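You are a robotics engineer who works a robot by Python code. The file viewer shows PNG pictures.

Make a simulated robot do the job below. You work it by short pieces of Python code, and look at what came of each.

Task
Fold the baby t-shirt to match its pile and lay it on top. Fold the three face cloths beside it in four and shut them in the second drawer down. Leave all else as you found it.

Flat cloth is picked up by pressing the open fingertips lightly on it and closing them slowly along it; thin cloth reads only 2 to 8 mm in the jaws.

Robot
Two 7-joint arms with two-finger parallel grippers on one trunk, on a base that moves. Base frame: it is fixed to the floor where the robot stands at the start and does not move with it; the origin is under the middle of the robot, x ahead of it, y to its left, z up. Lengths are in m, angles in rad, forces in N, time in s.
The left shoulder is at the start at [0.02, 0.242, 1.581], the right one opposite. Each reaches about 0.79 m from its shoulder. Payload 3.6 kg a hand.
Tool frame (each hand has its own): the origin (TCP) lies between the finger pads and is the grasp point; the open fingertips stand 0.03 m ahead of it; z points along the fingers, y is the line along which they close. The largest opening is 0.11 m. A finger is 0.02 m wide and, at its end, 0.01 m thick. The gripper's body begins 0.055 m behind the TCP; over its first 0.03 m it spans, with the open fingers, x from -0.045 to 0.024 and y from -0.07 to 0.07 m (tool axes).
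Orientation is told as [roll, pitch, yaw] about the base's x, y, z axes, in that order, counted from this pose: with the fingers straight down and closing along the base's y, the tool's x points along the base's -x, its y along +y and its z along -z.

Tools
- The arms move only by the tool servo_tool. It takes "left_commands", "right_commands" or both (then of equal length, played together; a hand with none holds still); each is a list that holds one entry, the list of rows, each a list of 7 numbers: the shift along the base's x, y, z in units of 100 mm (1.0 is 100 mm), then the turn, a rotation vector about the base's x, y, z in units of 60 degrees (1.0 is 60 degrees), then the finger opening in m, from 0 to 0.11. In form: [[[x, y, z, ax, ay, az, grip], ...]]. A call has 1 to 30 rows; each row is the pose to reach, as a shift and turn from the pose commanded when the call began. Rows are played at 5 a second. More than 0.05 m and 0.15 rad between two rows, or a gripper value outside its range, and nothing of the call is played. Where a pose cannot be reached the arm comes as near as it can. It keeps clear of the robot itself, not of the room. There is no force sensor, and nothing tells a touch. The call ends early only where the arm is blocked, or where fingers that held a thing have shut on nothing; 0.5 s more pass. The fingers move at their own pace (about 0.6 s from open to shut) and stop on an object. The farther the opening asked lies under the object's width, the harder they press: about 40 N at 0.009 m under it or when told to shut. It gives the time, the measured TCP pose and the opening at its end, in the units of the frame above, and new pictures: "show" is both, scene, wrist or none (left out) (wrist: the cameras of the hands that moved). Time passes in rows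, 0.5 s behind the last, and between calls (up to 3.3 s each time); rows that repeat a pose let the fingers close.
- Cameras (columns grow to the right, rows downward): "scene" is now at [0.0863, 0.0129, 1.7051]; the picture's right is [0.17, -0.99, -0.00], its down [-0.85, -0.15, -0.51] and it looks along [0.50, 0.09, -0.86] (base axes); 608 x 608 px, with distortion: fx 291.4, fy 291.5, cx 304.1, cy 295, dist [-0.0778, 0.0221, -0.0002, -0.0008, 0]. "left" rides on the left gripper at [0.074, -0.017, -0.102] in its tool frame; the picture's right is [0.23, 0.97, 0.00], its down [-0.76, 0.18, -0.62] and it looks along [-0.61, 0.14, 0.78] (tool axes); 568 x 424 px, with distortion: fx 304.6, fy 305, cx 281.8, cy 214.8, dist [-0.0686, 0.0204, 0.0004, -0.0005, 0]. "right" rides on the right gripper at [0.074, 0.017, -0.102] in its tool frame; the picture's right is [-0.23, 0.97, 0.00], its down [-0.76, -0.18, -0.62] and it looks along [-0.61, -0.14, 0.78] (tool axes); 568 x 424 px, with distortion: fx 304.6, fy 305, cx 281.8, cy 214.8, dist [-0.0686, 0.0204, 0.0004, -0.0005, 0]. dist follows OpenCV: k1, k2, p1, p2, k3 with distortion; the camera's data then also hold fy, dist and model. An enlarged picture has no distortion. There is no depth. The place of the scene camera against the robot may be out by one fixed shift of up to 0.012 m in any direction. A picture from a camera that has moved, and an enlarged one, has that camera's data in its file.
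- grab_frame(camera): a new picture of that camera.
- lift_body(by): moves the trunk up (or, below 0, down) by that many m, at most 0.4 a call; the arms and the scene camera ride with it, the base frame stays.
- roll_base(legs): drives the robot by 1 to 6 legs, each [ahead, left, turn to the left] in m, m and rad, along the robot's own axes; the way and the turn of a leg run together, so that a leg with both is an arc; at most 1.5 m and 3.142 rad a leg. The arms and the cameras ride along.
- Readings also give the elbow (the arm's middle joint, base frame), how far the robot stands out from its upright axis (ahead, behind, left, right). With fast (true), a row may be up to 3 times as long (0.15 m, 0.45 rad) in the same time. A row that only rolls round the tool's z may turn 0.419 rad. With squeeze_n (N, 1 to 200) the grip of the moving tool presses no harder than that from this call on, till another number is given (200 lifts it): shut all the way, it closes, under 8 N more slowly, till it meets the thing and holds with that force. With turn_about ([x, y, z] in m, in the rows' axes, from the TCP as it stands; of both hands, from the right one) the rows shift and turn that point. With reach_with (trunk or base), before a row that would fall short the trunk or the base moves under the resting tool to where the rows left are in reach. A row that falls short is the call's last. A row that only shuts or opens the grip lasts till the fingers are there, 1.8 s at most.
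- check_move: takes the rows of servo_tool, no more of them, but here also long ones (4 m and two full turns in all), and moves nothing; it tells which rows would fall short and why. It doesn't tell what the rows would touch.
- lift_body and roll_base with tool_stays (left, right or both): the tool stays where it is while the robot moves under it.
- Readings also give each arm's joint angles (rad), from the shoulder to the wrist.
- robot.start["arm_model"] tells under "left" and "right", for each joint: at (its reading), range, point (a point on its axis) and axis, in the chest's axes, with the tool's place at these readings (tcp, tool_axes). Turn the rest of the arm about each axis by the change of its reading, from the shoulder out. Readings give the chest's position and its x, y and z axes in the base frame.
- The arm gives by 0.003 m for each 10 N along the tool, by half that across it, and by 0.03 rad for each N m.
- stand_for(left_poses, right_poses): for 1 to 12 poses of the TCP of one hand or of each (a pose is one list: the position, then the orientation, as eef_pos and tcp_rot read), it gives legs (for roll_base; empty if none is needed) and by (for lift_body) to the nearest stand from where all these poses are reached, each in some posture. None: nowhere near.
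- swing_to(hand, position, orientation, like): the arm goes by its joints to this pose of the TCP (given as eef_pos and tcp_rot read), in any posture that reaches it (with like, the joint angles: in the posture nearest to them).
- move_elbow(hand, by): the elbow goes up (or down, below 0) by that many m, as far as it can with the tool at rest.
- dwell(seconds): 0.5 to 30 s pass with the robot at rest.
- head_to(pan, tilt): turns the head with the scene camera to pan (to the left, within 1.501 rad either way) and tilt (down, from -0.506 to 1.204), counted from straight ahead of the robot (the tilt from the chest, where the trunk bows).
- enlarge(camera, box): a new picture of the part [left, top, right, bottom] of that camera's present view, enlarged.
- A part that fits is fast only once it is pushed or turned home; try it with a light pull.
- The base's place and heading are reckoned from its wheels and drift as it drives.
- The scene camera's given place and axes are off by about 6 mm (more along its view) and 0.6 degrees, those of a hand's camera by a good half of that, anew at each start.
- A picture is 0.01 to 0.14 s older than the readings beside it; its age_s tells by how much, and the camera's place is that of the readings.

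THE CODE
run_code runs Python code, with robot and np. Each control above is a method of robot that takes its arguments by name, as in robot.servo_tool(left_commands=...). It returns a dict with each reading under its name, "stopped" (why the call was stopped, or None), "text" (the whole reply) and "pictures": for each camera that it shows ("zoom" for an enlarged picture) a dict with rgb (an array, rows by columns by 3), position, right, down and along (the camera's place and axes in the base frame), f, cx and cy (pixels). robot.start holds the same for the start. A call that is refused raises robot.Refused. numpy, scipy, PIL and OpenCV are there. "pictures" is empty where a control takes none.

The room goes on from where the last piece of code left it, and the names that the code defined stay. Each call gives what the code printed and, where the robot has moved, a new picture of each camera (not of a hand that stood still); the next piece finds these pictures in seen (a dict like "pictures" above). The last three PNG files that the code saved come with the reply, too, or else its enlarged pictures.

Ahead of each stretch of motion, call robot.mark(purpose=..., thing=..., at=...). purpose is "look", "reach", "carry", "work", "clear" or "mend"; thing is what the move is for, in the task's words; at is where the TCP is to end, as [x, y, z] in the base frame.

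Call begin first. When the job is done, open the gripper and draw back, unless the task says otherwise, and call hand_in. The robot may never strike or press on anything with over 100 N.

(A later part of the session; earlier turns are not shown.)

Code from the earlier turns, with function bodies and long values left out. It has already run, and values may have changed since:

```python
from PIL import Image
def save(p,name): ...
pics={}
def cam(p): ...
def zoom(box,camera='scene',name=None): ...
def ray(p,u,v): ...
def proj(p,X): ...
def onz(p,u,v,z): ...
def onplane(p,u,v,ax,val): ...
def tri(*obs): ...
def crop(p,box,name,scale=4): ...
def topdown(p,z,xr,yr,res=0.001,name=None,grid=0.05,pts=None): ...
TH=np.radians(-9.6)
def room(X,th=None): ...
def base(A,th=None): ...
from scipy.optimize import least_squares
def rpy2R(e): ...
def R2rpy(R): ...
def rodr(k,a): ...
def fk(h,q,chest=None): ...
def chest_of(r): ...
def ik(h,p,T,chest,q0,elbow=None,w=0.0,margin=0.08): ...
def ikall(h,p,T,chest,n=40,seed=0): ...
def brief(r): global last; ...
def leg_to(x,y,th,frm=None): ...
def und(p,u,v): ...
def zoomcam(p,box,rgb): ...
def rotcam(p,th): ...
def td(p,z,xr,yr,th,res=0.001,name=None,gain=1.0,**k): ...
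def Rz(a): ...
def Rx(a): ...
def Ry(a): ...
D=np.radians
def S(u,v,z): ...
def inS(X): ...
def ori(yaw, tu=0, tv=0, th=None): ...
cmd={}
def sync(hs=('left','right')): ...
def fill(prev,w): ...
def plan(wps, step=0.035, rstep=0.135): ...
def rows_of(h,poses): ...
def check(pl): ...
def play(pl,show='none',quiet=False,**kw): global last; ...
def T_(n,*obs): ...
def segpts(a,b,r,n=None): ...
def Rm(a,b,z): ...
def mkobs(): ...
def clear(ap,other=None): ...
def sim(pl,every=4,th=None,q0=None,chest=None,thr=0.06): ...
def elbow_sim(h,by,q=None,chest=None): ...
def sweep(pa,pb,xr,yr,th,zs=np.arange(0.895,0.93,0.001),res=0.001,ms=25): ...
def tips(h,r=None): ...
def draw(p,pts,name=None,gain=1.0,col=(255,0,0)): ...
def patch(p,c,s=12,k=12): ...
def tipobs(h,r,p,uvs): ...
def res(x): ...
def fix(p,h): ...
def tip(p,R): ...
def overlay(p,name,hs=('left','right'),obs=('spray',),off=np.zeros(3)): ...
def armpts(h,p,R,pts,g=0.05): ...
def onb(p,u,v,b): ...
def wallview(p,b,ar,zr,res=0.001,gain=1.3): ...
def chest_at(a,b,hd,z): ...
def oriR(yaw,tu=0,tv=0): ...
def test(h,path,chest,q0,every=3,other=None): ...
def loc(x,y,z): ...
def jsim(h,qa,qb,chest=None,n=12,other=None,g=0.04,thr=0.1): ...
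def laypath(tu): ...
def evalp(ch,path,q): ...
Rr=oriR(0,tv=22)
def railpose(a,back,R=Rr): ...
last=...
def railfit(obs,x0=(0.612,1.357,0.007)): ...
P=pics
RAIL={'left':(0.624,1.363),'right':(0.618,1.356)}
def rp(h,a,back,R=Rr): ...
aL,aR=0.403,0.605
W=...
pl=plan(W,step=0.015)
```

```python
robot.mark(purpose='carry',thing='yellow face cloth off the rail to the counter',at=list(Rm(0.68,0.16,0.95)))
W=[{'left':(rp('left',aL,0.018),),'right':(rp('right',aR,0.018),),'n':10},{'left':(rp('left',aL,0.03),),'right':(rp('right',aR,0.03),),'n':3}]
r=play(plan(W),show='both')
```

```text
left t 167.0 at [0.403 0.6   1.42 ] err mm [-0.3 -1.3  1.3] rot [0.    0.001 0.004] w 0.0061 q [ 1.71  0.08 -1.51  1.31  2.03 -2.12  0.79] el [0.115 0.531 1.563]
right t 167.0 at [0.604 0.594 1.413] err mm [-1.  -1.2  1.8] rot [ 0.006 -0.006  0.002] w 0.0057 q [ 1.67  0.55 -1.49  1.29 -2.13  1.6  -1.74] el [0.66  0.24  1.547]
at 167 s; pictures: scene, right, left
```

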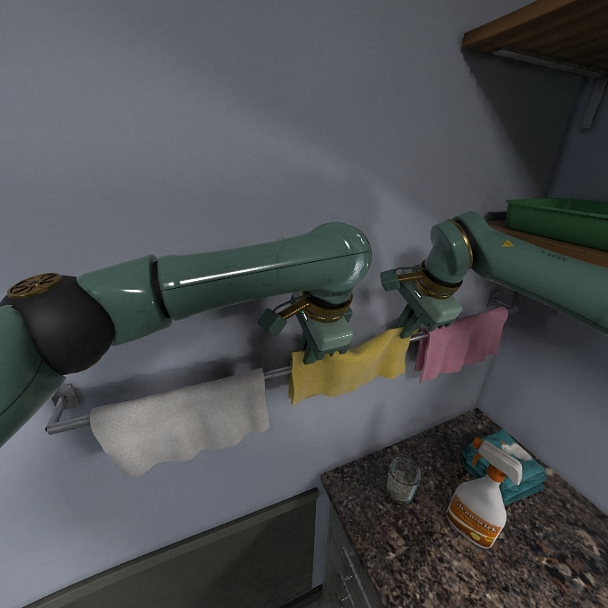

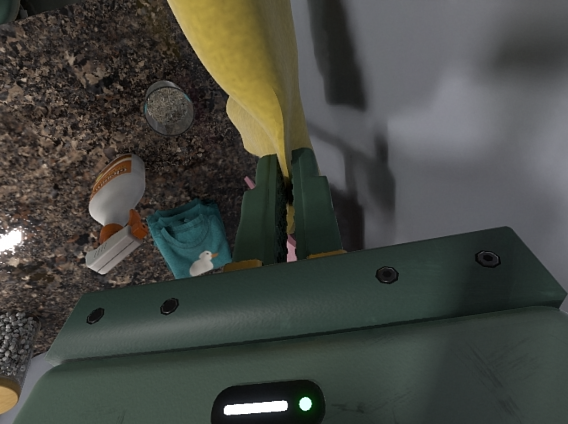

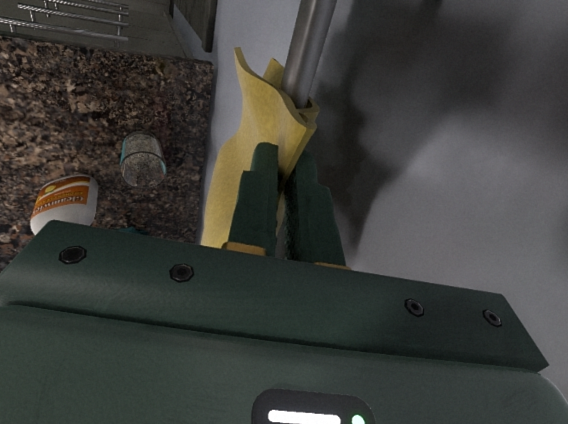

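```python
def two(c,yaw,half,tu=0,dz=(0.003,-0.003),g=(None,None)):
    # both hands on one crease: centre c (room, tips), facing direction yaw (deg, room), fingers lean tu away from the robot
    th=TH+D(yaw);R=ori(-90,tu=tu,th=th);l=Rz(th)@np.array([0,half,0]);C=Rm(*c)
    return {'left':(tip(C+l+[0,0,dz[0]],R),R,g[0]),'right':(tip(C-l+[0,0,dz[1]],R),R,g[1])}
HALF=0.1025
W1=[two((0.504,0.595,1.425),90,HALF,22),two((0.50,0.555,1.46),90,HALF,22),two((0.48,0.48,1.45),80,HALF,22)]
q=sim(plan(W1,step=0.025),every=0,thr=0.07)
CS=(0.25,0.04,0);RS=(0.189,0.132,64.5)
def ride(q,A,B,zA,zB,n=7):
    for t in np.linspace(0,1,n):
        s=np.array(A)*(1-t)+np.array(B)*t;ch=chest_at(*s,zA*(1-t)+zB*t);o=[]
        for h in q:
            p,R,pts,_=fk(h,q[h],ch);o+=[h[0],room(p),{k:round(float(v[0]),3) for k,v in clear(armpts(h,p,R,pts,0.01)).items() if v[0]<0.08}]
        print(np.round(s,2),*o)
    return ch
ride(q,RS,CS,1.519,1.519);ch=ride(q,CS,CS,1.519,1.35,2)
def test2(W,ch,q,every=0,step=0.03):
    sv=dict(cmd)
    for h in q: p,R,_,_=fk(h,q[h],ch);cmd[h]=(p,R,0.0)
    pl_=plan(W,step=step);cmd.update(sv)
    return sim(pl_,every=every,q0=q,chest=ch,thr=0.07)
def layW(a0,b,yaw=0):
    # a0: where the fingertips end
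    return [two((a0+0.15,b,1.06),yaw,HALF,15),two((a0+0.125,b,1.01),yaw,HALF,20),two((a0+0.085,b,0.97),yaw,HALF,28),two((a0+0.04,b,0.94),yaw,HALF,38),two((a0,b,0.922),yaw,HALF,45)]
test2(layW(0.72,0.16),ch,q,4);test2(layW(0.525,0.25),ch,q,4);
```

```text
l 8 tcp [0.377 0.487 1.481] q [ 1.92  0.12 -1.49  1.69  2.31 -2.17  1.01] el [0.097 0.522 1.627] 
r 8 tcp [0.579 0.451 1.475] q [ 1.83  0.9  -1.46  1.93 -2.17  1.86 -1.38] el [0.709 0.14  1.577] 
clear: ['l rail 0.049 fing@0', 'l cloths 0.037 fing@0', 'l other 0.056 wrist@0', 'l lwall 0.051 hand@0', 'r rail 0.044 fing@0', 'r cloths 0.032 fing@0', 'r shelf 0.002 upper@8', 'r other 0.056 hand@0', 'r lwall 0.054 hand@0']
[ 0.19  0.13 64.5 ] l [0.38  0.488 1.479] {} r [0.581 0.451 1.473] {'shelf': 0.0}
[ 0.2   0.12 53.75] l [0.453 0.431 1.479] {} r [0.644 0.357 1.473] {'shelf': -0.002}
[ 0.21  0.1  43.  ] l [0.517 0.363 1.479] {} r [0.691 0.255 1.473] {'shelf': 0.013}
[ 0.22  0.09 32.25] l [0.571 0.285 1.479] {} r [0.722 0.147 1.473] {'shelf': -0.004}
[ 0.23  0.07 21.5 ] l [0.612 0.201 1.479] {} r [0.734 0.037 1.473] {'shelf': -0.013}
[ 0.24  0.06 10.75] l [0.639 0.112 1.479] {} r [ 0.729 -0.072  1.473] {'shelf': -0.002}
[0.25 0.04 0.  ] l [0.653 0.021 1.479] {'shelf': 0.073} r [ 0.707 -0.177  1.473] {'shelf': 0.074}
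[0.25 0.04 0.  ] l [0.653 0.021 1.479] {'shelf': 0.073} r [ 0.707 -0.177  1.473] {'shelf': 0.074}
[0.25 0.04 0.  ] l [0.666 0.021 1.293] {} r [ 0.72  -0.177  1.285] {}
l 0 tcp [0.681 0.04  1.278] q [ 1.85  0.18 -1.48  1.72  2.25 -2.17  0.95] el [0.59  0.308 1.424] 
l 4 tcp [0.742 0.114 1.216] q [ 1.59  0.38 -1.38  1.71  2.   -2.14  0.6 ] el [0.588 0.371 1.346] 
l 8 tcp [0.802 0.188 1.154] q [ 1.37  0.49 -1.24  1.54  1.75 -2.    0.12] el [0.569 0.404 1.287] 
l 12 tcp [0.862 0.263 1.092] q [ 1.26  0.48 -1.14  1.18  1.57 -1.75 -0.43] el [0.561 0.404 1.258] 
l 16 tcp [0.805 0.263 1.013] q [ 1.01  0.67 -1.19  1.56  1.19 -1.47 -0.27] el [0.508 0.453 1.207] 
l 20 tcp [0.72  0.263 0.956] q [ 0.68  0.82 -1.25  1.9   0.52 -1.28  0.06] el [0.432 0.492 1.168] 
l 21 tcp [0.699 0.263 0.946] q [ 0.6   0.85 -1.26  1.95  0.36 -1.27  0.14] el [0.414 0.497 1.16 ] 
r 0 tcp [ 0.731 -0.159  1.27 ] q [ 1.8   0.83 -1.47  1.9  -2.2   1.83 -1.32] el [ 0.515 -0.413  1.393] 
r 4 tcp [ 0.775 -0.086  1.208] q [ 1.68  0.56 -1.52  1.68 -2.3   1.75 -1.15] el [ 0.566 -0.343  1.367] 
r 8 tcp [ 0.818 -0.015  1.147] q [ 1.57  0.26 -1.55  1.31 -2.36  1.67 -1.09] el [ 0.596 -0.255  1.334] 
r 12 tcp [0.862 0.058 1.086] q [ 1.46 -0.17 -1.54  0.58 -2.34  1.53 -1.22] el [ 0.586 -0.119  1.302] 
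r 16 tcp [0.805 0.058 1.007] q [ 1.31  0.04 -1.67  1.15 -2.65  1.4  -0.69] el [ 0.584 -0.185  1.251] 
r 20 tcp [0.72  0.058 0.95 ] q [ 1.53 -0.12 -2.38  1.51 -2.83  1.26  0.32] el [ 0.591 -0.144  1.301] 
r 21 tcp [0.699 0.058 0.94 ] q [ 1.58 -0.25 -2.54  1.55 -2.83  1.28  0.53] el [ 0.584 -0.107  1.312] ERR 0.002 0.011
clear: ['l spray 0.010 hand@14', 'l cloths 0.067 upper@21', 'l other 0.056 wrist@5', 'l counter 0.040 hand@21', 'r jar 0.020 fing@12', 'r timer 0.064 hand@21', 'r other 0.056 hand@5', 'r counter 0.034 hand@21']
l 0 tcp [0.666 0.047 1.278] q [ 1.87  0.21 -1.49  1.79  2.27 -2.16  0.99] el [0.588 0.317 1.429] 
l 4 tcp [0.667 0.149 1.216] q [ 1.65  0.55 -1.44  2.07  2.09 -2.14  0.81] el [0.567 0.422 1.362] 
l 8 tcp [0.667 0.251 1.154] q [ 1.36  0.9  -1.32  2.18  1.86 -2.01  0.41] el [0.498 0.508 1.301] 
l 12 tcp [0.667 0.352 1.092] q [ 1.09  1.18 -1.2   2.11  1.64 -1.68 -0.15] el [0.416 0.56  1.285] 
l 16 tcp [0.611 0.352 1.013] q [ 0.77  1.3  -1.29  2.29  0.99 -1.31 -0.02] el [0.366 0.575 1.272] 
l 20 tcp [0.525 0.352 0.956] q [ 0.36  1.35 -1.45  2.36 -0.02 -1.21  0.49] el [0.32  0.58  1.259] 
l 21 tcp [0.504 0.352 0.946] q [ 0.27  1.34 -1.49  2.34 -0.22 -1.25  0.62] el [0.311 0.579 1.252] 
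r 0 tcp [ 0.716 -0.152  1.27 ] q [ 1.8   0.84 -1.47  1.96 -2.2   1.85 -1.27] el [ 0.513 -0.414  1.394] 
r 4 tcp [ 0.7   -0.052  1.208] q [ 1.69  0.56 -1.52  1.96 -2.36  1.84 -0.91] el [ 0.567 -0.342  1.369] 
r 8 tcp [0.683 0.048 1.147] q [ 1.58  0.23 -1.59  1.79 -2.49  1.85 -0.67] el [ 0.597 -0.245  1.335] 
r 12 tcp [0.667 0.147 1.086] q [ 1.45 -0.11 -1.64  1.45 -2.56  1.81 -0.55] el [ 0.59  -0.139  1.295] 
r 16 tcp [0.611 0.147 1.007] q [ 1.35 -0.15 -1.88  1.61 -2.83  1.76 -0.19] el [ 0.578 -0.127  1.258] 
r 19 tcp [0.546 0.147 0.961] q [ 1.47 -0.37 -2.25  1.7  -2.83  1.67  0.32] el [ 0.564 -0.067  1.287] ERR 0.013 0.054
r 20 tcp [0.525 0.147 0.95 ] q [ 1.47 -0.37 -2.27  1.74 -2.83  1.67  0.35] el [ 0.564 -0.068  1.288] ERR 0.028 0.125
r 21 tcp [0.504 0.147 0.94 ] q [ 1.47 -0.37 -2.28  1.76 -2.83  1.68  0.38] el [ 0.564 -0.068  1.287] ERR 0.044 0.198
clear: ['l spray 0.030 hand@12', 'l rail 0.025 upper@12', 'l cloths -0.035 upper@20', 'l other 0.056 wrist@5', 'l lwall 0.037 upper@19', 'l counter 0.060 hand@21', 'r other 0.056 hand@5', 'r counter 0.055 hand@20']
at 167 s; pictures: none, as the robot has not moved
```

```python
W1=[two((0.504,0.595,1.425),90,HALF,22),two((0.49,0.56,1.455),90,HALF,22),two((0.45,0.515,1.455),88,HALF,22)]
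q=sim(plan(W1,step=0.025),every=0,thr=0.07)
ch=ride(q,RS,RS,1.519,1.33,3)
def layW(a0,b,yaw=0,te=30):
    return [two((a0+0.15,b,1.06),yaw,HALF,12),two((a0+0.125,b,1.01),yaw,HALF,15),two((a0+0.085,b,0.97),yaw,HALF,20),two((a0+0.04,b,0.94),yaw,HALF,te-4),two((a0,b,0.922),yaw,HALF,te)]
for CS in [(0.2,0.04,10),(0.2,0.04,20)]:
    ch=ride(q,RS,CS,1.33,1.33,5);test2(layW(0.63,0.14),ch,q,6);
```

```text
l 6 tcp [0.347 0.507 1.486] q [ 1.97  0.2  -1.54  1.73  2.37 -2.18  1.1 ] el [0.071 0.527 1.639] 
r 6 tcp [0.552 0.5   1.48 ] q [ 1.82  0.73 -1.46  1.76 -2.13  1.81 -1.5 ] el [0.689 0.186 1.583] 
clear: ['l rail 0.049 fing@0', 'l cloths 0.037 fing@0', 'l other 0.056 wrist@0', 'l lwall 0.051 hand@0', 'r rail 0.044 fing@0', 'r cloths 0.032 fing@0', 'r shelf 0.022 upper@6', 'r other 0.056 hand@0', 'r lwall 0.054 hand@0']
[ 0.19  0.13 64.5 ] l [0.35  0.509 1.484] {} r [0.554 0.501 1.478] {'shelf': 0.021}
[ 0.19  0.13 64.5 ] l [0.351 0.512 1.385] {'rail': 0.074, 'cloths': 0.061} r [0.556 0.504 1.378] {'cloths': 0.068, 'shelf': 0.043}
[ 0.19  0.13 64.5 ] l [0.357 0.523 1.274] {'rail': 0.041, 'cloths': 0.028, 'lwall': 0.065} r [0.561 0.515 1.264] {'rail': 0.065, 'cloths': 0.053}
[ 0.19  0.13 64.5 ] l [0.357 0.523 1.274] {'rail': 0.041, 'cloths': 0.028, 'lwall': 0.065} r [0.561 0.515 1.264] {'rail': 0.065, 'cloths': 0.053}
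[ 0.19  0.11 50.88] l [0.447 0.45  1.274] {'rail': 0.048, 'cloths': 0.035, 'lwall': 0.075} r [0.644 0.393 1.264] {}
[ 0.19  0.09 37.25] l [0.523 0.357 1.274] {'rail': 0.074, 'cloths': 0.061} r [0.701 0.256 1.264] {}
[ 0.2   0.06 23.62] l [0.58  0.249 1.274] {} r [0.729 0.109 1.264] {}
[ 0.2   0.04 10.  ] l [0.616 0.131 1.274] {} r [ 0.728 -0.041  1.264] {}
l 0 tcp [0.633 0.143 1.254] q [ 1.87  0.24 -1.51  1.72  2.28 -2.18  0.99] el [0.486 0.381 1.404] 
l 6 tcp [0.739 0.218 1.133] q [ 1.39  0.29 -1.23  1.36  1.76 -2.03  0.03] el [0.483 0.4   1.266] 
l 12 tcp [0.705 0.242 1.001] q [ 1.07  0.45 -1.24  1.56  1.31 -1.66 -0.22] el [0.427 0.439 1.18 ] 
l 16 tcp [0.615 0.242 0.951] q [ 0.82  0.64 -1.32  1.94  0.88 -1.54 -0.  ] el [0.356 0.48  1.141] 
r 0 tcp [ 0.733 -0.032  1.244] q [ 1.78  0.7  -1.47  1.74 -2.17  1.79 -1.41] el [ 0.563 -0.323  1.371] 
r 6 tcp [0.763 0.02  1.126] q [ 1.58  0.44 -1.55  1.48 -2.35  1.73 -1.01] el [ 0.59  -0.246  1.315] 
r 12 tcp [0.705 0.037 0.995] q [ 1.33  0.41 -1.67  1.64 -2.7   1.61 -0.53] el [ 0.578 -0.238  1.238] 
r 16 tcp [0.615 0.037 0.945] q [ 1.57  0.2  -2.28  1.9  -2.83  1.44  0.28] el [ 0.593 -0.176  1.291] 
clear: ['l spray 0.022 hand@9', 'l other 0.050 wrist@4', 'l counter 0.065 hand@16', 'r timer 0.051 hand@16', 'r other 0.050 hand@4', 'r counter 0.059 hand@16']
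[ 0.19  0.13 64.5 ] l [0.357 0.523 1.274] {'rail': 0.041, 'cloths': 0.028, 'lwall': 0.065} r [0.561 0.515 1.264] {'rail': 0.065, 'cloths': 0.053}
[ 0.19  0.11 53.38] l [0.432 0.46  1.274] {'rail': 0.048, 'cloths': 0.035, 'lwall': 0.075} r [0.631 0.413 1.264] {}
[ 0.19  0.09 42.25] l [0.498 0.385 1.274] {'rail': 0.069, 'cloths': 0.056} r [0.684 0.299 1.264] {}
[ 0.2   0.06 31.12] l [0.552 0.297 1.274] {} r [0.719 0.178 1.264] {}
[ 0.2   0.04 20.  ] l [0.594 0.202 1.274] {} r [0.734 0.052 1.264] {}
l 0 tcp [0.614 0.206 1.254] q [ 1.86  0.2  -1.5   1.69  2.27 -2.18  0.98] el [0.428 0.416 1.403] 
l 6 tcp [0.734 0.233 1.133] q [ 1.41  0.05 -1.22  1.13  1.69 -1.98 -0.12] el [0.448 0.375 1.27 ] 
l 12 tcp [0.705 0.242 1.001] q [ 1.12  0.2  -1.28  1.33  1.29 -1.6  -0.38] el [0.403 0.408 1.185] 
l 16 tcp [0.615 0.242 0.951] q [ 0.9   0.44 -1.38  1.78  0.9  -1.49 -0.14] el [0.328 0.458 1.137] 
r 0 tcp [0.738 0.05  1.244] q [ 1.78  0.73 -1.47  1.76 -2.17  1.8  -1.41] el [ 0.618 -0.264  1.37 ] 
r 6 tcp [0.765 0.041 1.126] q [ 1.57  0.66 -1.55  1.65 -2.37  1.76 -0.93] el [ 0.626 -0.242  1.315] 
r 12 tcp [0.705 0.037 0.995] q [ 1.31  0.65 -1.66  1.83 -2.75  1.65 -0.42] el [ 0.614 -0.242  1.242] 
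r 16 tcp [0.615 0.037 0.945] q [ 1.68  0.26 -2.46  2.04 -2.83  1.41  0.56] el [ 0.63  -0.126  1.321] 
clear: ['l spray 0.022 hand@9', 'l other 0.044 wrist@4', 'l counter 0.065 hand@16', 'r timer 0.051 hand@16', 'r other 0.044 hand@4', 'r counter 0.059 hand@16']
at 167 s; pictures: none, as the robot has not moved
```

```python
W1=[two((0.504,0.595,1.425),90,HALF,22),two((0.49,0.56,1.46),90,HALF,22),two((0.445,0.50,1.46),88,HALF,22)]
pl=plan(W1,step=0.022);sim(pl,every=0,thr=0.05)
r=play(pl,show='both',squeeze_n=30)
```

```text
l 8 tcp [0.342 0.492 1.491] q [ 2.    0.2  -1.54  1.77  2.41 -2.17  1.14] el [0.07  0.523 1.648] 
r 8 tcp [0.547 0.485 1.485] q [ 1.83  0.76 -1.45  1.82 -2.13  1.83 -1.47] el [0.693 0.177 1.585] 
clear: ['l rail 0.049 fing@0', 'l cloths 0.037 fing@0', 'r rail 0.044 fing@0', 'r cloths 0.032 fing@0', 'r shelf 0.019 upper@8']
left t 171.8 at [0.342 0.492 1.492] err mm [-0.4 -0.6  1.4] rot [0.002 0.002 0.001] w 0.005 q [ 2.    0.2  -1.53  1.78  2.41 -2.19  1.16] el [0.071 0.524 1.648]
right t 171.8 at [0.546 0.484 1.487] err mm [-0.6 -1.4  1.8] rot [-0.001 -0.006  0.005] w 0.0048 q [ 1.84  0.77 -1.46  1.83 -2.12  1.83 -1.47] el [0.693 0.176 1.588]
at 172 s; pictures: scene, right, left
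```

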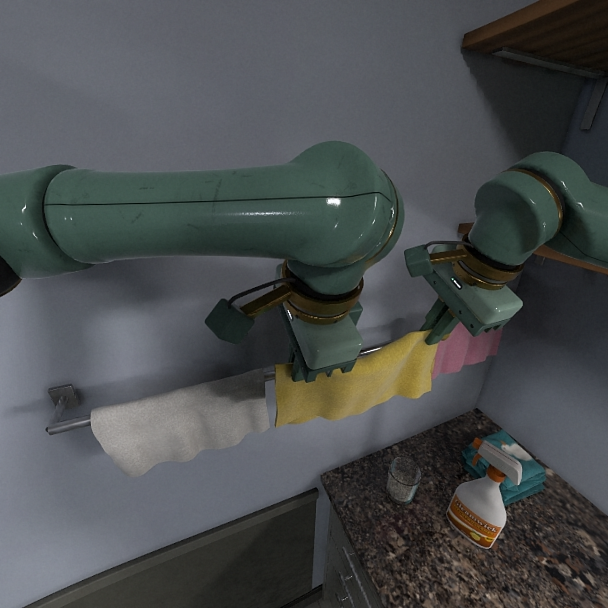

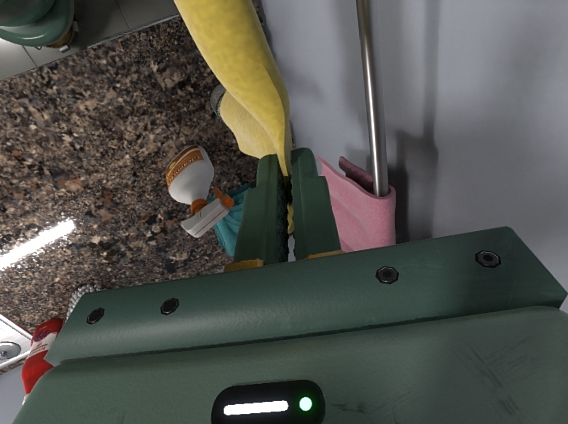

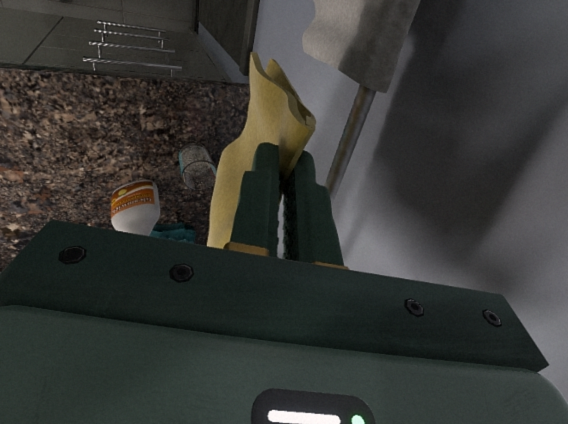

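```python
r=robot.lift_body(by=-0.165);brief(r);sync()
print([room(last[h+'_elbow']) for h in cmd],[room(last[h+'_eef_pos']) for h in cmd])
CS=(0.2,0.04,10)
q={h:np.array(last[h+'_joint angles']) for h in cmd};ride(q,RS,CS,last['chest position'][2],last['chest position'][2],5);
```

```text
t 175.7 stopped None
  left [0.419, 0.4272, 1.3279] [0.386, 0.002, -0.201] w 0.005 q [2.33, 0.169, -1.824, 1.813, 2.428, -1.763, 0.913] el [0.1448, 0.4751, 1.5539]
  right [0.6194, 0.386, 1.3225] [0.384, -0.006, -0.197] w 0.0048 q [1.936, 0.789, -1.511, 1.878, -2.07, 1.789, -1.428] el [0.7201, 0.0591, 1.4322]
    trunk travel left (down, up): [-0.467, 0.296]
    robot x, y, heading: [0.209, 0.0986, 0.958]
    stands out: [0.51, 0.33, 0.32, 0.51]
    chest position: [0.2155, 0.1093, 1.3538]
    chest axes: [[0.5712, 0.8199, -0.0396], [-0.8205, 0.5716, 0.0001], [0.0227, 0.0324, 0.9992]]
    head pan, tilt: [0.052, 0.449]
[array([0.064, 0.493, 1.554]), array([0.7  , 0.178, 1.432])] [array([0.342, 0.491, 1.328]), array([0.546, 0.484, 1.323])]
[ 0.19  0.13 64.5 ] l [0.345 0.493 1.324] {'cloths': 0.078} r [0.55  0.486 1.318] {}
[ 0.19  0.11 50.88] l [0.429 0.423 1.324] {} r [0.626 0.368 1.318] {}
[ 0.19  0.09 37.25] l [0.499 0.336 1.324] {} r [0.677 0.235 1.318] {}
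[ 0.2   0.06 23.62] l [0.552 0.234 1.324] {} r [0.702 0.094 1.318] {'shelf': 0.075}
[ 0.2   0.04 10.  ] l [0.585 0.123 1.324] {} r [ 0.697 -0.048  1.318] {}
at 176 s; pictures: scene, right, left
```

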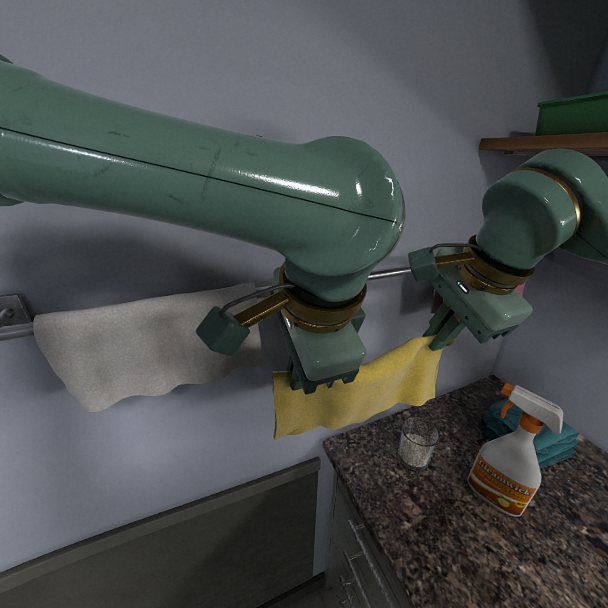

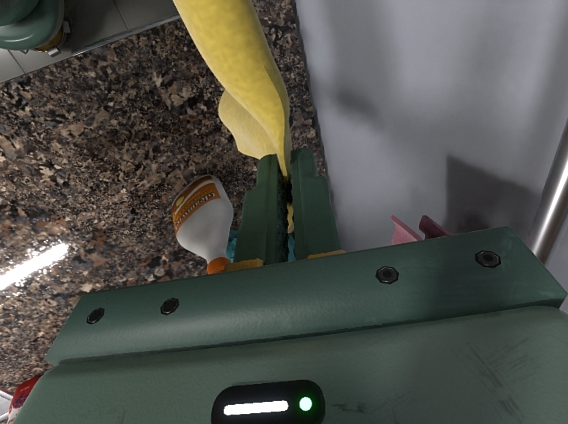

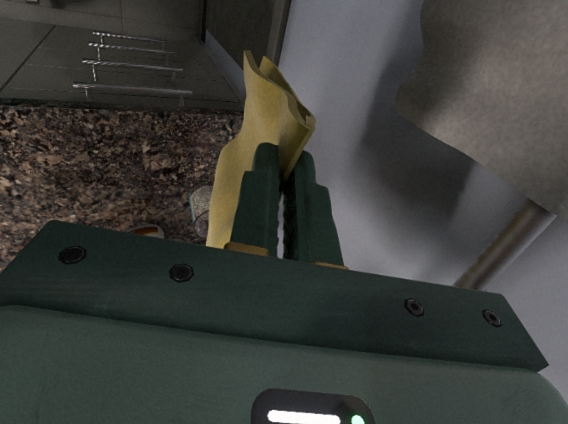

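```python
p2=Rm(CS[0],CS[1],0);r=robot.roll_base(legs=[leg_to(p2[0],p2[1],TH+D(CS[2]))]);last=r;print(r['stopped'],room([*r['robot x, y, heading'][:2],0]),np.degrees(r['robot x, y, heading'][2]-TH));sync()
r=robot.head_to(pan=0.0,tilt=0.85);last=r
HALF=0.104
def layW(a0,b,yaw=0,te=24):
    return [two((a0+0.155,b,1.07),yaw,HALF,12),two((a0+0.135,b,1.02),yaw,HALF,14),two((a0+0.10,b,0.98),yaw,HALF,17),two((a0+0.05,b,0.948),yaw,HALF,te-3),two((a0+0.01,b,0.932),yaw,HALF,te)]
W=layW(0.60,0.12)
pl=plan(W,step=0.03);sim(pl,every=0,thr=0.06);check(pl)
```

```text
None [0.201 0.036 0.   ] 10.230253574643905
l 18 tcp [0.598 0.224 0.962] q [ 1.3   0.55 -1.93  1.89  1.03 -1.3   0.27] el [0.423 0.468 1.257] 
r 18 tcp [0.598 0.016 0.956] q [ 1.44  0.34 -2.16  1.93 -2.83  1.46  0.12] el [ 0.582 -0.22   1.286] 
clear: ['l spray 0.051 hand@10', 'l other 0.050 wrist@3', 'r timer 0.049 hand@18', 'r other 0.050 hand@3']
check: every row is in reach
at 181 s; pictures: scene, right, left
```

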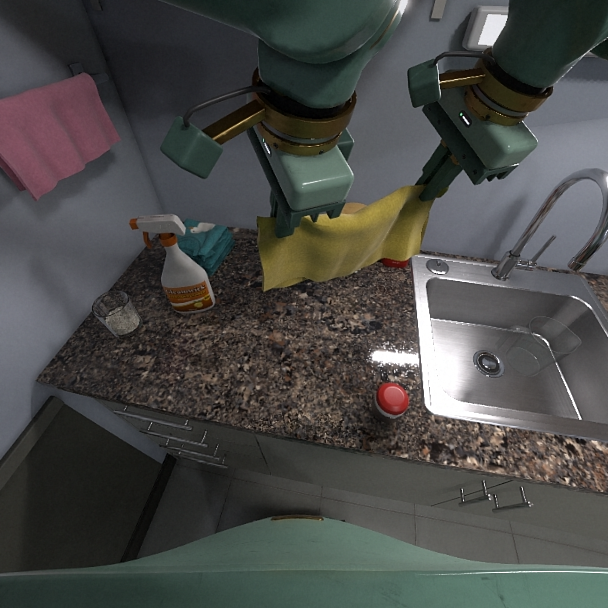

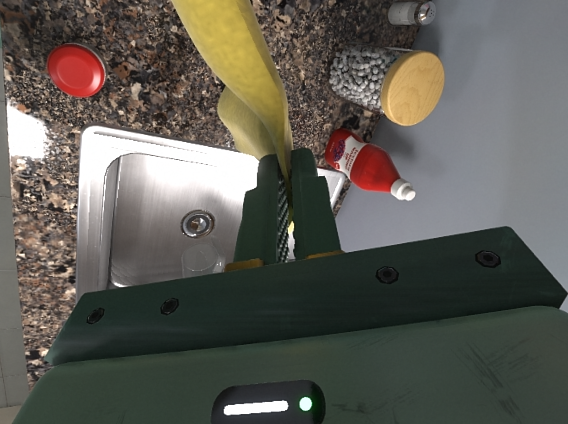

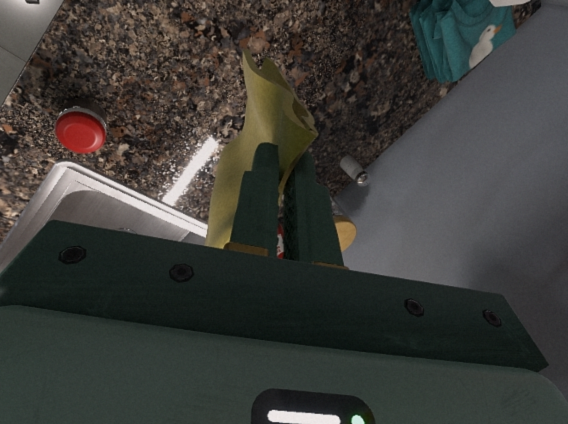

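```python
print('timer',room(onz(fix(seen['right'],'right'),76,70,0.965)),room(onz(fix(seen['left'],'left'),80,133,0.965)))
def layW(a0,b,yaw=0,te=24):
    return [two((a0+0.175,b,1.07),yaw,HALF,14),two((a0+0.16,b,1.02),yaw,HALF,16),two((a0+0.12,b,0.978),yaw,HALF,19),two((a0+0.06,b,0.946),yaw,HALF,te-2),two((a0+0.005,b,0.93),yaw,HALF,te)]
W=layW(0.60,0.125)
pl=plan(W[:1],step=0.035);sv=dict(cmd)
for h in pl: cmd[h]=pl[h][-1]
p2_=plan(W[1:],step=0.022);cmd.update(sv)
pl={h:pl[h]+p2_[h] for h in pl};sim(pl,every=0,thr=0.06);rr=check(pl)
if 'every row' in rr['text']:
    r=play(pl,show='both')
```

```text
timer [ 0.562 -0.075  0.965] [ 0.563 -0.074  0.965]
l 21 tcp [0.593 0.229 0.96 ] q [ 1.29  0.57 -1.93  1.9   1.02 -1.3   0.27] el [0.418 0.473 1.255] 
r 21 tcp [0.593 0.021 0.954] q [ 1.44  0.32 -2.17  1.92 -2.83  1.46  0.14] el [ 0.582 -0.213  1.285] 
clear: ['l spray 0.037 hand@10', 'l other 0.050 wrist@3', 'r timer 0.050 hand@19', 'r other 0.050 hand@3']
check: every row is in reach
left t 186.9 at [0.593 0.229 0.96 ] err mm [ 0.  -0.5 -0. ] rot [0.002 0.003 0.002] w 0.005 q [ 1.29  0.57 -1.93  1.9   1.02 -1.31  0.28] el [0.419 0.472 1.255]
right t 186.9 at [0.593 0.021 0.955] err mm [ 0.1 -0.3  0.3] rot [-0.002  0.002  0.   ] w 0.0046 q [ 1.41  0.34 -2.13  1.92 -2.86  1.49  0.1 ] el [ 0.58  -0.22   1.278]
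at 187 s; pictures: scene, right, left
```

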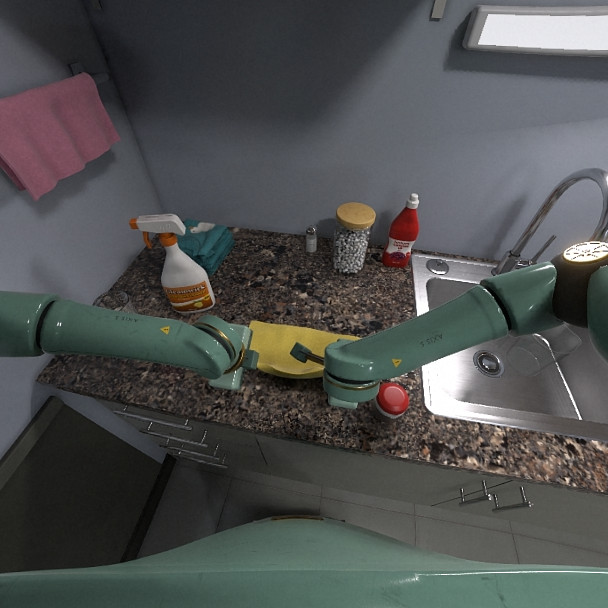

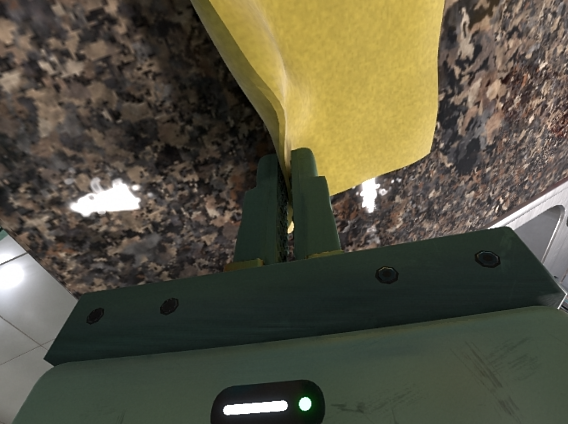

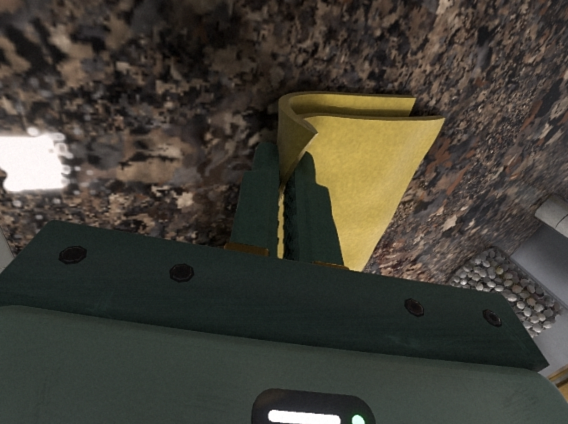

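```python
robot.mark(purpose='clear',thing='yellow face cloth',at=list(Rm(0.60,0.15,1.06)))
def relW(a0,b): return [dict(two((a0-0.008,b,0.929),0,HALF,24,g=(0.028,0.028)),n=3),dict(two((a0-0.03,b,0.936),0,HALF,20),n=2),two((a0-0.04,b,0.975),0,HALF,10)]
W=relW(0.60,0.125)+[{'left':(Rm(0.58,0.24,1.08),oriR(-20),0.034),'right':(Rm(0.58,-0.2,1.08),oriR(-75),0.044)}]
pl=plan(W,step=0.03);sim(pl,every=0,thr=0.06);rr=check(pl)
if 'every row' in rr['text']:
    r=play(pl,show='both',squeeze_n=200)
    z=zoom([200,270,420,440],name='z23');td(z,0.918,(0.5,0.8),(-0.08,0.34),TH,res=0.0006,grid=0.02,name='a.png');save(z,'b.png')
```

```text
l 16 tcp [0.58 0.24 1.08] q [ 1.66  0.57 -1.9   1.88  1.96 -1.51  1.22] el [0.436 0.476 1.357] 
r 16 tcp [ 0.58 -0.2   1.08] q [ 2.01  1.14 -2.35  2.24 -2.08  1.36 -0.97] el [ 0.468 -0.438  1.391] 
clear: ['r timer 0.032 fing@9']
check: every row is in reach
left t 191.0 at [0.58 0.24 1.08] err mm [-0.5  0.4  0.1] rot [0.003 0.001 0.001] w 0.0343 q [ 1.66  0.57 -1.89  1.88  1.96 -1.52  1.23] el [0.435 0.476 1.356]
right t 191.0 at [ 0.58 -0.2   1.08] err mm [ 0.4  0.2 -0.3] rot [-0.    -0.     0.003] w 0.0435 q [ 1.89  1.18 -2.21  2.24 -2.14  1.44 -1.01] el [ 0.463 -0.444  1.375]
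at 191 s; pictures: scene, right, left, a.png, b.png
```

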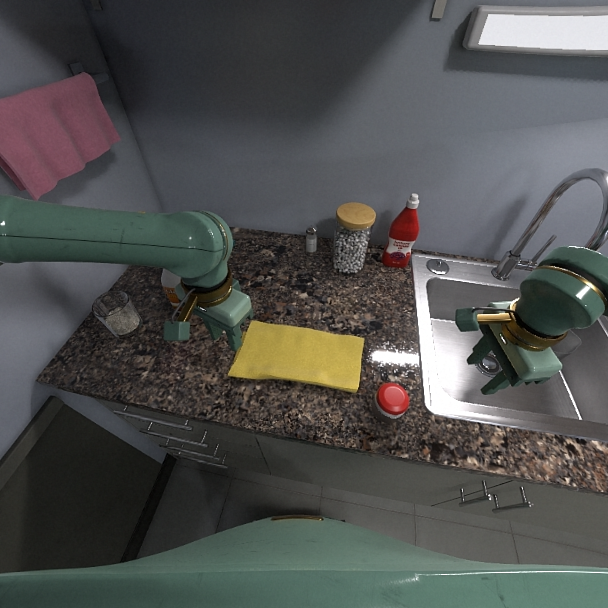

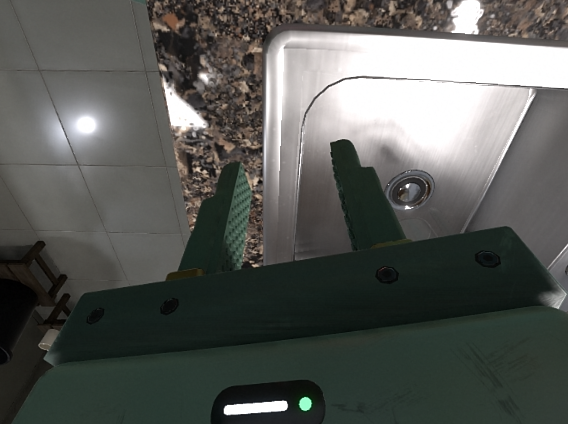

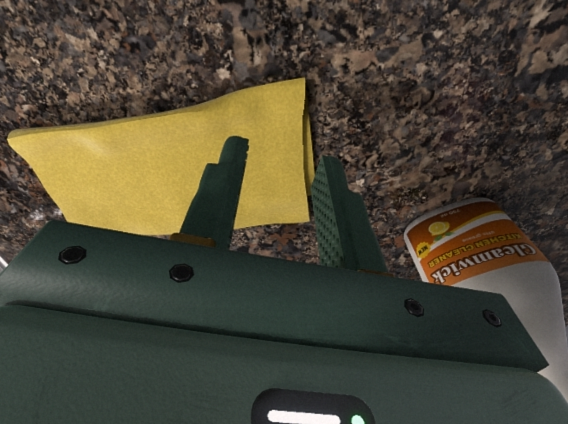

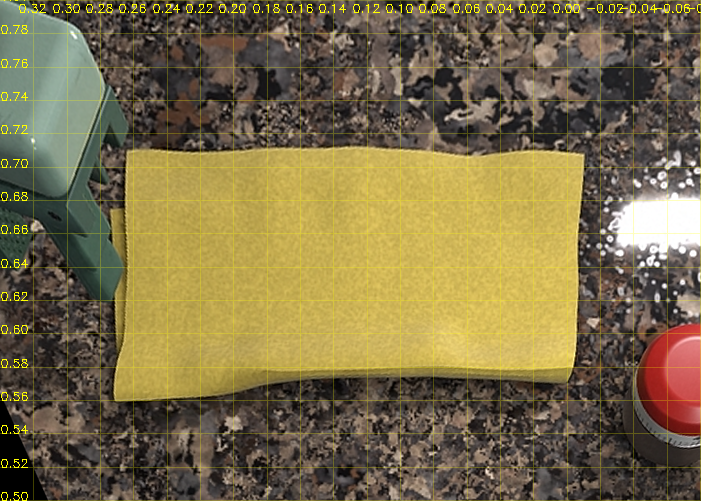

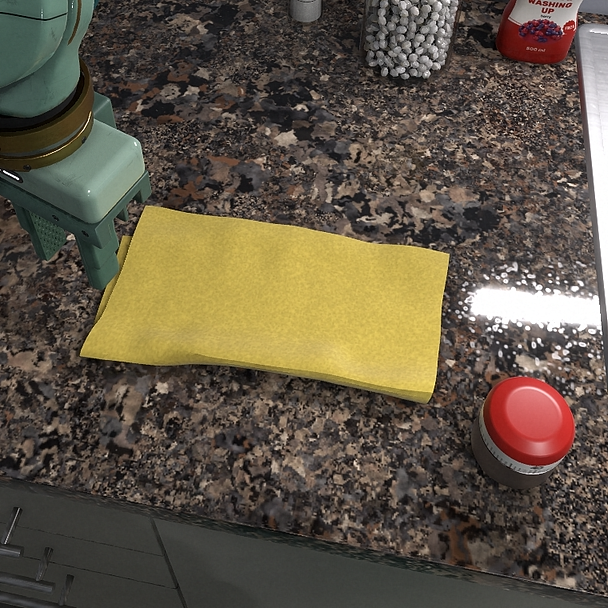

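```python
pics['l14']=fix(seen['left'],'left')
z=fix(zoom([230,60,380,240],'left'),'left');save(z,'b.png')
td(pics['l14'],0.918,(0.5,0.8),(-0.08,0.34),TH,res=0.0006,grid=0.02,name='a.png')
z=zoom([215,305,295,390]);save(z,'c.png')
```

```text
at 191 s; pictures: b.png, a.png, c.png
```

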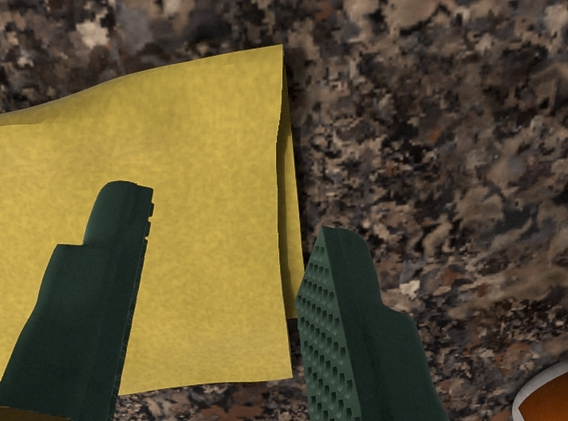

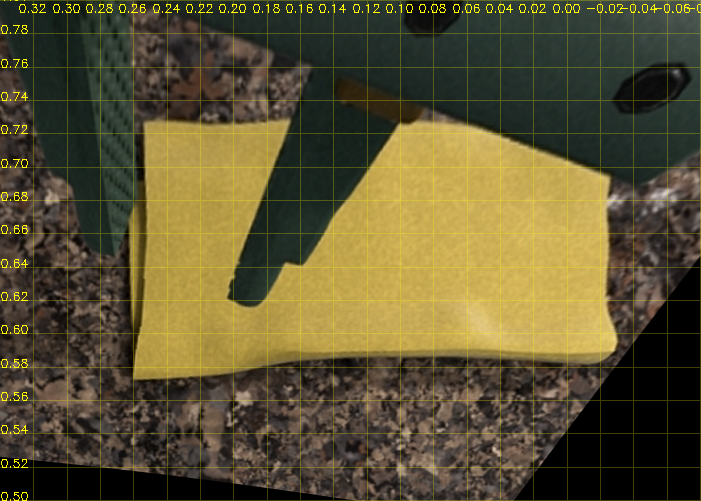

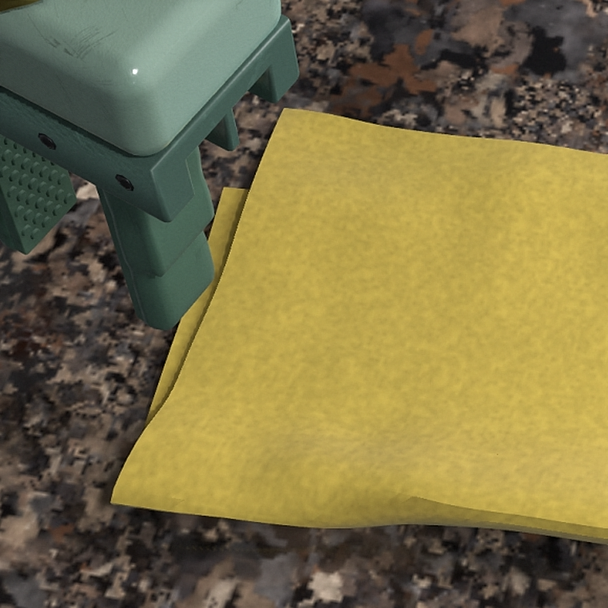

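```python
robot.mark(purpose='mend',thing='yellow face cloth, even the first fold',at=list(Rm(0.716,0.215,0.944)))
Rv=oriR(-90)
W=[{'left':(Rm(0.68,0.215,1.02),Rv,0.023),'right':(Rm(0.68,0.0,1.02),Rv,0.023)},{'left':(Rm(0.716,0.215,0.966),),'right':(Rm(0.714,0.015,0.96),)}]
pl=plan(W,step=0.03);sim(pl,every=0,thr=0.06);rr=check(pl)
def view2(zl=0.918,zr=0.914,s=0.07,hs=('left','right')):
    ims=[]
    for h,zz in zip(('left','right'),(zl,zr)):
        if h not in hs: continue
        p=fix(robot.grab_frame(camera=h)['pictures'][h],h);c=room(tips(h).mean(0));pics['v'+h]=p
        im=td(p,zz,(c[0]-s,c[0]+s),(c[1]-s,c[1]+s),TH,res=s/280,grid=0.01 if s<0.08 else 0.02,gain=1.2,pts=[room(t) for t in tips(h)]);ims.append(im[:558,:558])
    Image.fromarray(np.hstack(ims)).save('v.png')
if 'every row' in rr['text']:
    r=play(pl,show='none');view2()
```

```text
l 12 tcp [0.716 0.215 0.966] q [ 1.28  0.14 -1.66  0.9   1.83 -1.5  -0.51] el [0.477 0.35  1.248] 
r 12 tcp [0.714 0.015 0.96 ] q [ 1.43  0.3  -1.97  1.23 -1.94  1.27 -0.78] el [ 0.583 -0.204  1.286] 
clear: ['l other 0.053 hand@12', 'r timer 0.047 fing@5', 'r other 0.053 hand@12']
check: every row is in reach
left t 194.1 at [0.716 0.215 0.965] err mm [-0.3 -0.1 -0.6] rot [-0.001  0.003 -0.002] w 0.0223 q [ 1.27  0.14 -1.65  0.9   1.82 -1.51 -0.51] el [0.476 0.35  1.247]
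right t 194.1 at [0.714 0.015 0.959] err mm [ 0.4 -0.  -0.9] rot [-0.003  0.006  0.   ] w 0.0225 q [ 1.42  0.3  -1.96  1.22 -1.96  1.29 -0.79] el [ 0.582 -0.205  1.283]
at 194 s; pictures: scene, right, left, v.png
```

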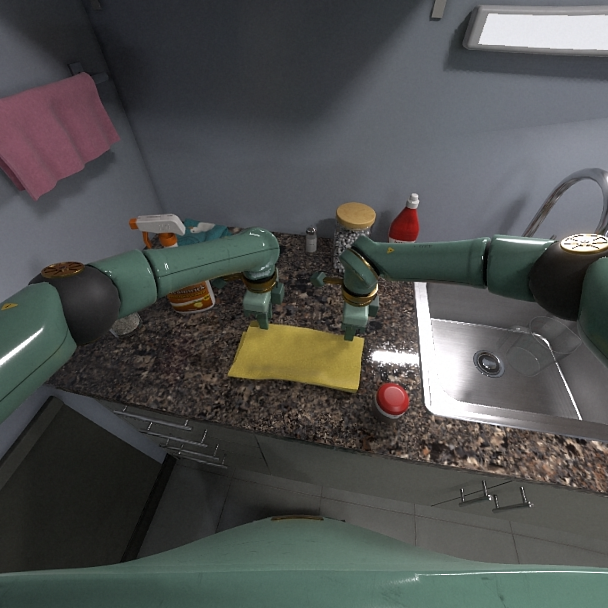

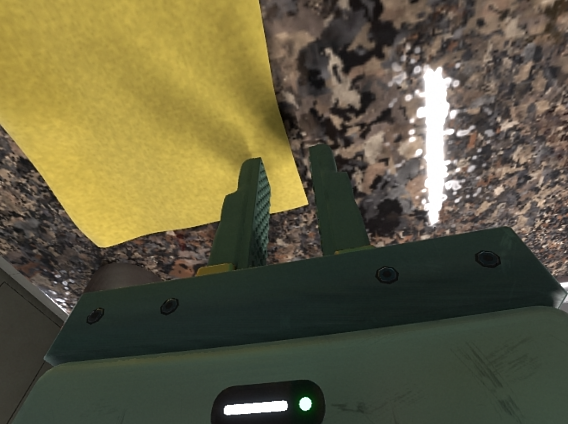

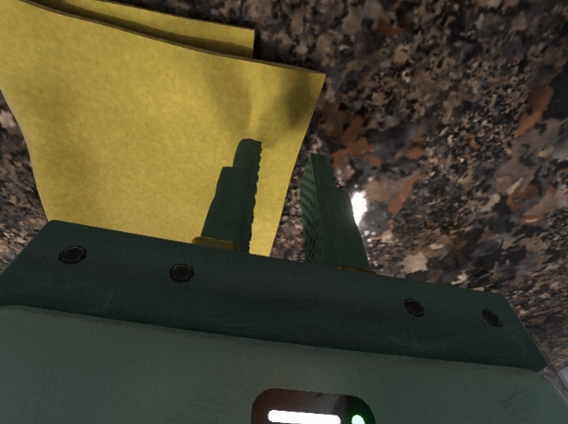

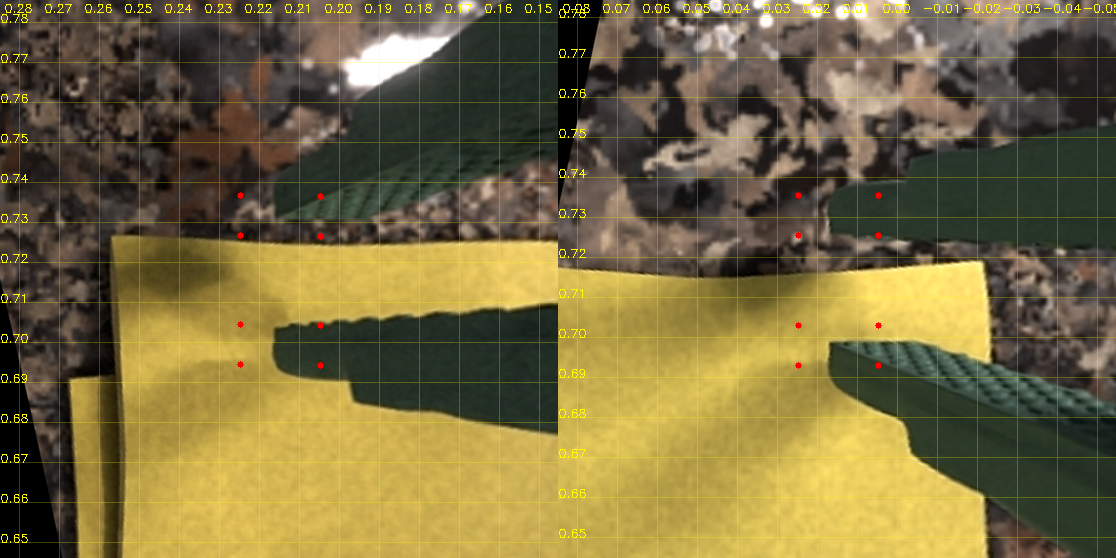

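```python
r=play(plan([{'left':(Rm(0.7165,0.215,0.951),),'right':(Rm(0.708,0.015,0.946),),'n':1},{'left':(Rm(0.7165,0.215,0.9425),),'right':(Rm(0.708,0.015,0.937),),'n':2}]))
dz=[last[h+'_eef_pos'][2]-cmd[h][0][2] for h in ('left','right')]
if all(0.0008<d<0.0055 for d in dz):
    r=play(plan([{'left':(Rm(0.7085,0.215,0.9425),None,0.006),'right':(Rm(0.700,0.015,0.937),None,0.006),'n':4},{'left':(Rm(0.7065,0.215,0.9425),None,0.0),'right':(Rm(0.698,0.015,0.937),None,0.0),'n':2}]),show='wrist')
```

```text
left t 194.9 at [0.716 0.215 0.947] err mm [-0.4 -0.4  4.7] rot [-0.001  0.    -0.001] w 0.0222 q [ 1.24  0.1  -1.64  0.81  1.79 -1.47 -0.57] el [0.474 0.338 1.236]
right t 194.9 at [0.709 0.015 0.942] err mm [ 0.9 -0.3  4.6] rot [ 0.     0.002 -0.002] w 0.0223 q [ 1.38  0.29 -1.96  1.19 -1.97  1.26 -0.78] el [ 0.579 -0.201  1.272]
left t 196.6 at [0.708 0.214 0.948] err mm [ 1.  -1.1  5. ] rot [-0.003 -0.004 -0.002] w 0.0 q [ 1.25  0.14 -1.69  0.91  1.8  -1.44 -0.52] el [0.473 0.351 1.24 ]
right t 196.6 at [0.7   0.016 0.942] err mm [2.4 0.6 4.6] rot [-0.001 -0.007 -0.002] w 0.0 q [ 1.38  0.3  -1.97  1.25 -2.    1.25 -0.72] el [ 0.58  -0.206  1.274]
at 197 s; pictures: scene, right, left
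```

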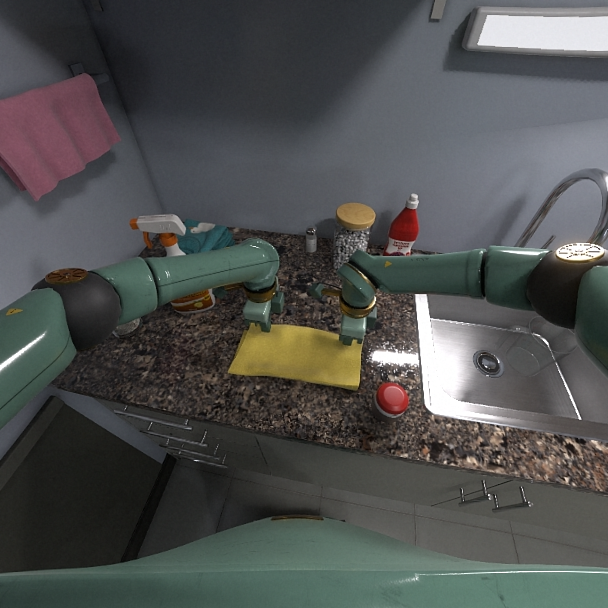

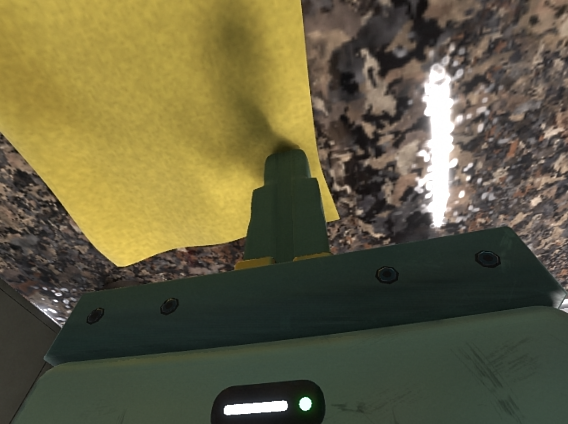

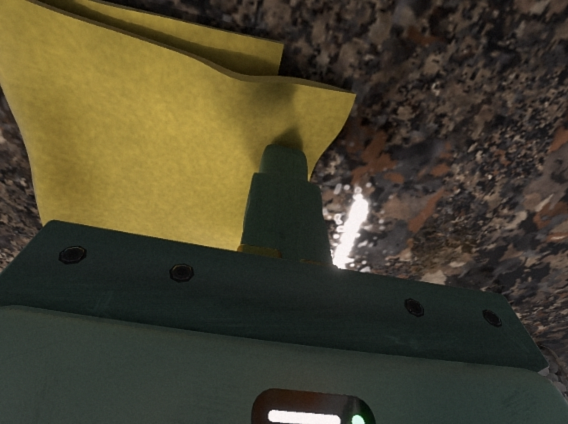

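```python
r=play(plan([{'left':(Rm(0.708,0.215,0.958),),'right':(Rm(0.70,0.015,0.953),),'n':1},{'left':(Rm(0.712,0.215,0.968),None,0.026),'right':(Rm(0.705,0.015,0.963),None,0.026),'n':2}]),quiet=True)
r=robot.lift_body(by=-0.055,tool_stays='both');brief(r);sync()
Rt=oriR(-90,tu=-8)
W=[{'left':(tip(Rm(0.715,0.215,0.932),Rt),Rt,0.026),'right':(tip(Rm(0.706,0.015,0.927),Rt),Rt,0.026),'n':2}]
pl=plan(W);sim(pl,every=0);rr=check(pl)
if 'every row' in rr['text']:
    r=play(pl);view2()
```

```text
t 199.1 stopped None
  left [0.738, 0.0928, 0.9685] [0.004, -0.004, -1.74] w 0.0262 q [1.417, 0.243, -1.677, 1.148, 1.911, -1.593, -0.347] el [0.544, 0.298, 1.228]
  right [0.6986, -0.1028, 0.9629] [0.0, -0.003, -1.742] w 0.0262 q [1.574, 0.379, -1.958, 1.438, -1.963, 1.37, -0.702] el [0.55, -0.322, 1.2689]
    trunk travel left (down, up): [-0.412, 0.351]
    robot x, y, heading: [0.2041, 0.0018, 0.011]
    stands out: [0.59, 0.28, 0.36, 0.41]
    chest position: [0.2269, 0.0051, 1.2998]
    chest axes: [[0.9977, 0.014, -0.0656], [-0.014, 0.9999, 0.0], [0.0656, 0.0009, 0.9978]]
    head pan, tilt: [0.002, 0.848]
l 1 tcp [0.719 0.215 0.962] q [ 1.4   0.11 -1.66  0.84  2.08 -1.74 -0.47] el [0.496 0.344 1.222] 
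r 1 tcp [0.71  0.015 0.957] q [ 1.54  0.33 -1.94  1.26 -1.82  1.45 -0.91] el [ 0.596 -0.211  1.259] 
clear: ['l spray 0.057 hand@1', 'l other 0.053 wrist@0', 'r other 0.053 hand@0']
check: every row is in reach
left t 200.0 at [0.719 0.215 0.961] err mm [-0.6  0.1 -0.8] rot [-0.002  0.003  0.   ] w 0.0262 q [ 1.39  0.11 -1.65  0.85  2.07 -1.74 -0.47] el [0.495 0.344 1.221]
right t 200.0 at [0.71  0.015 0.956] err mm [-0.3 -0.5 -0.5] rot [0.007 0.001 0.001] w 0.0262 q [ 1.54  0.34 -1.94  1.27 -1.82  1.45 -0.92] el [ 0.596 -0.213  1.258]
at 200 s; pictures: scene, right, left, v.png
```

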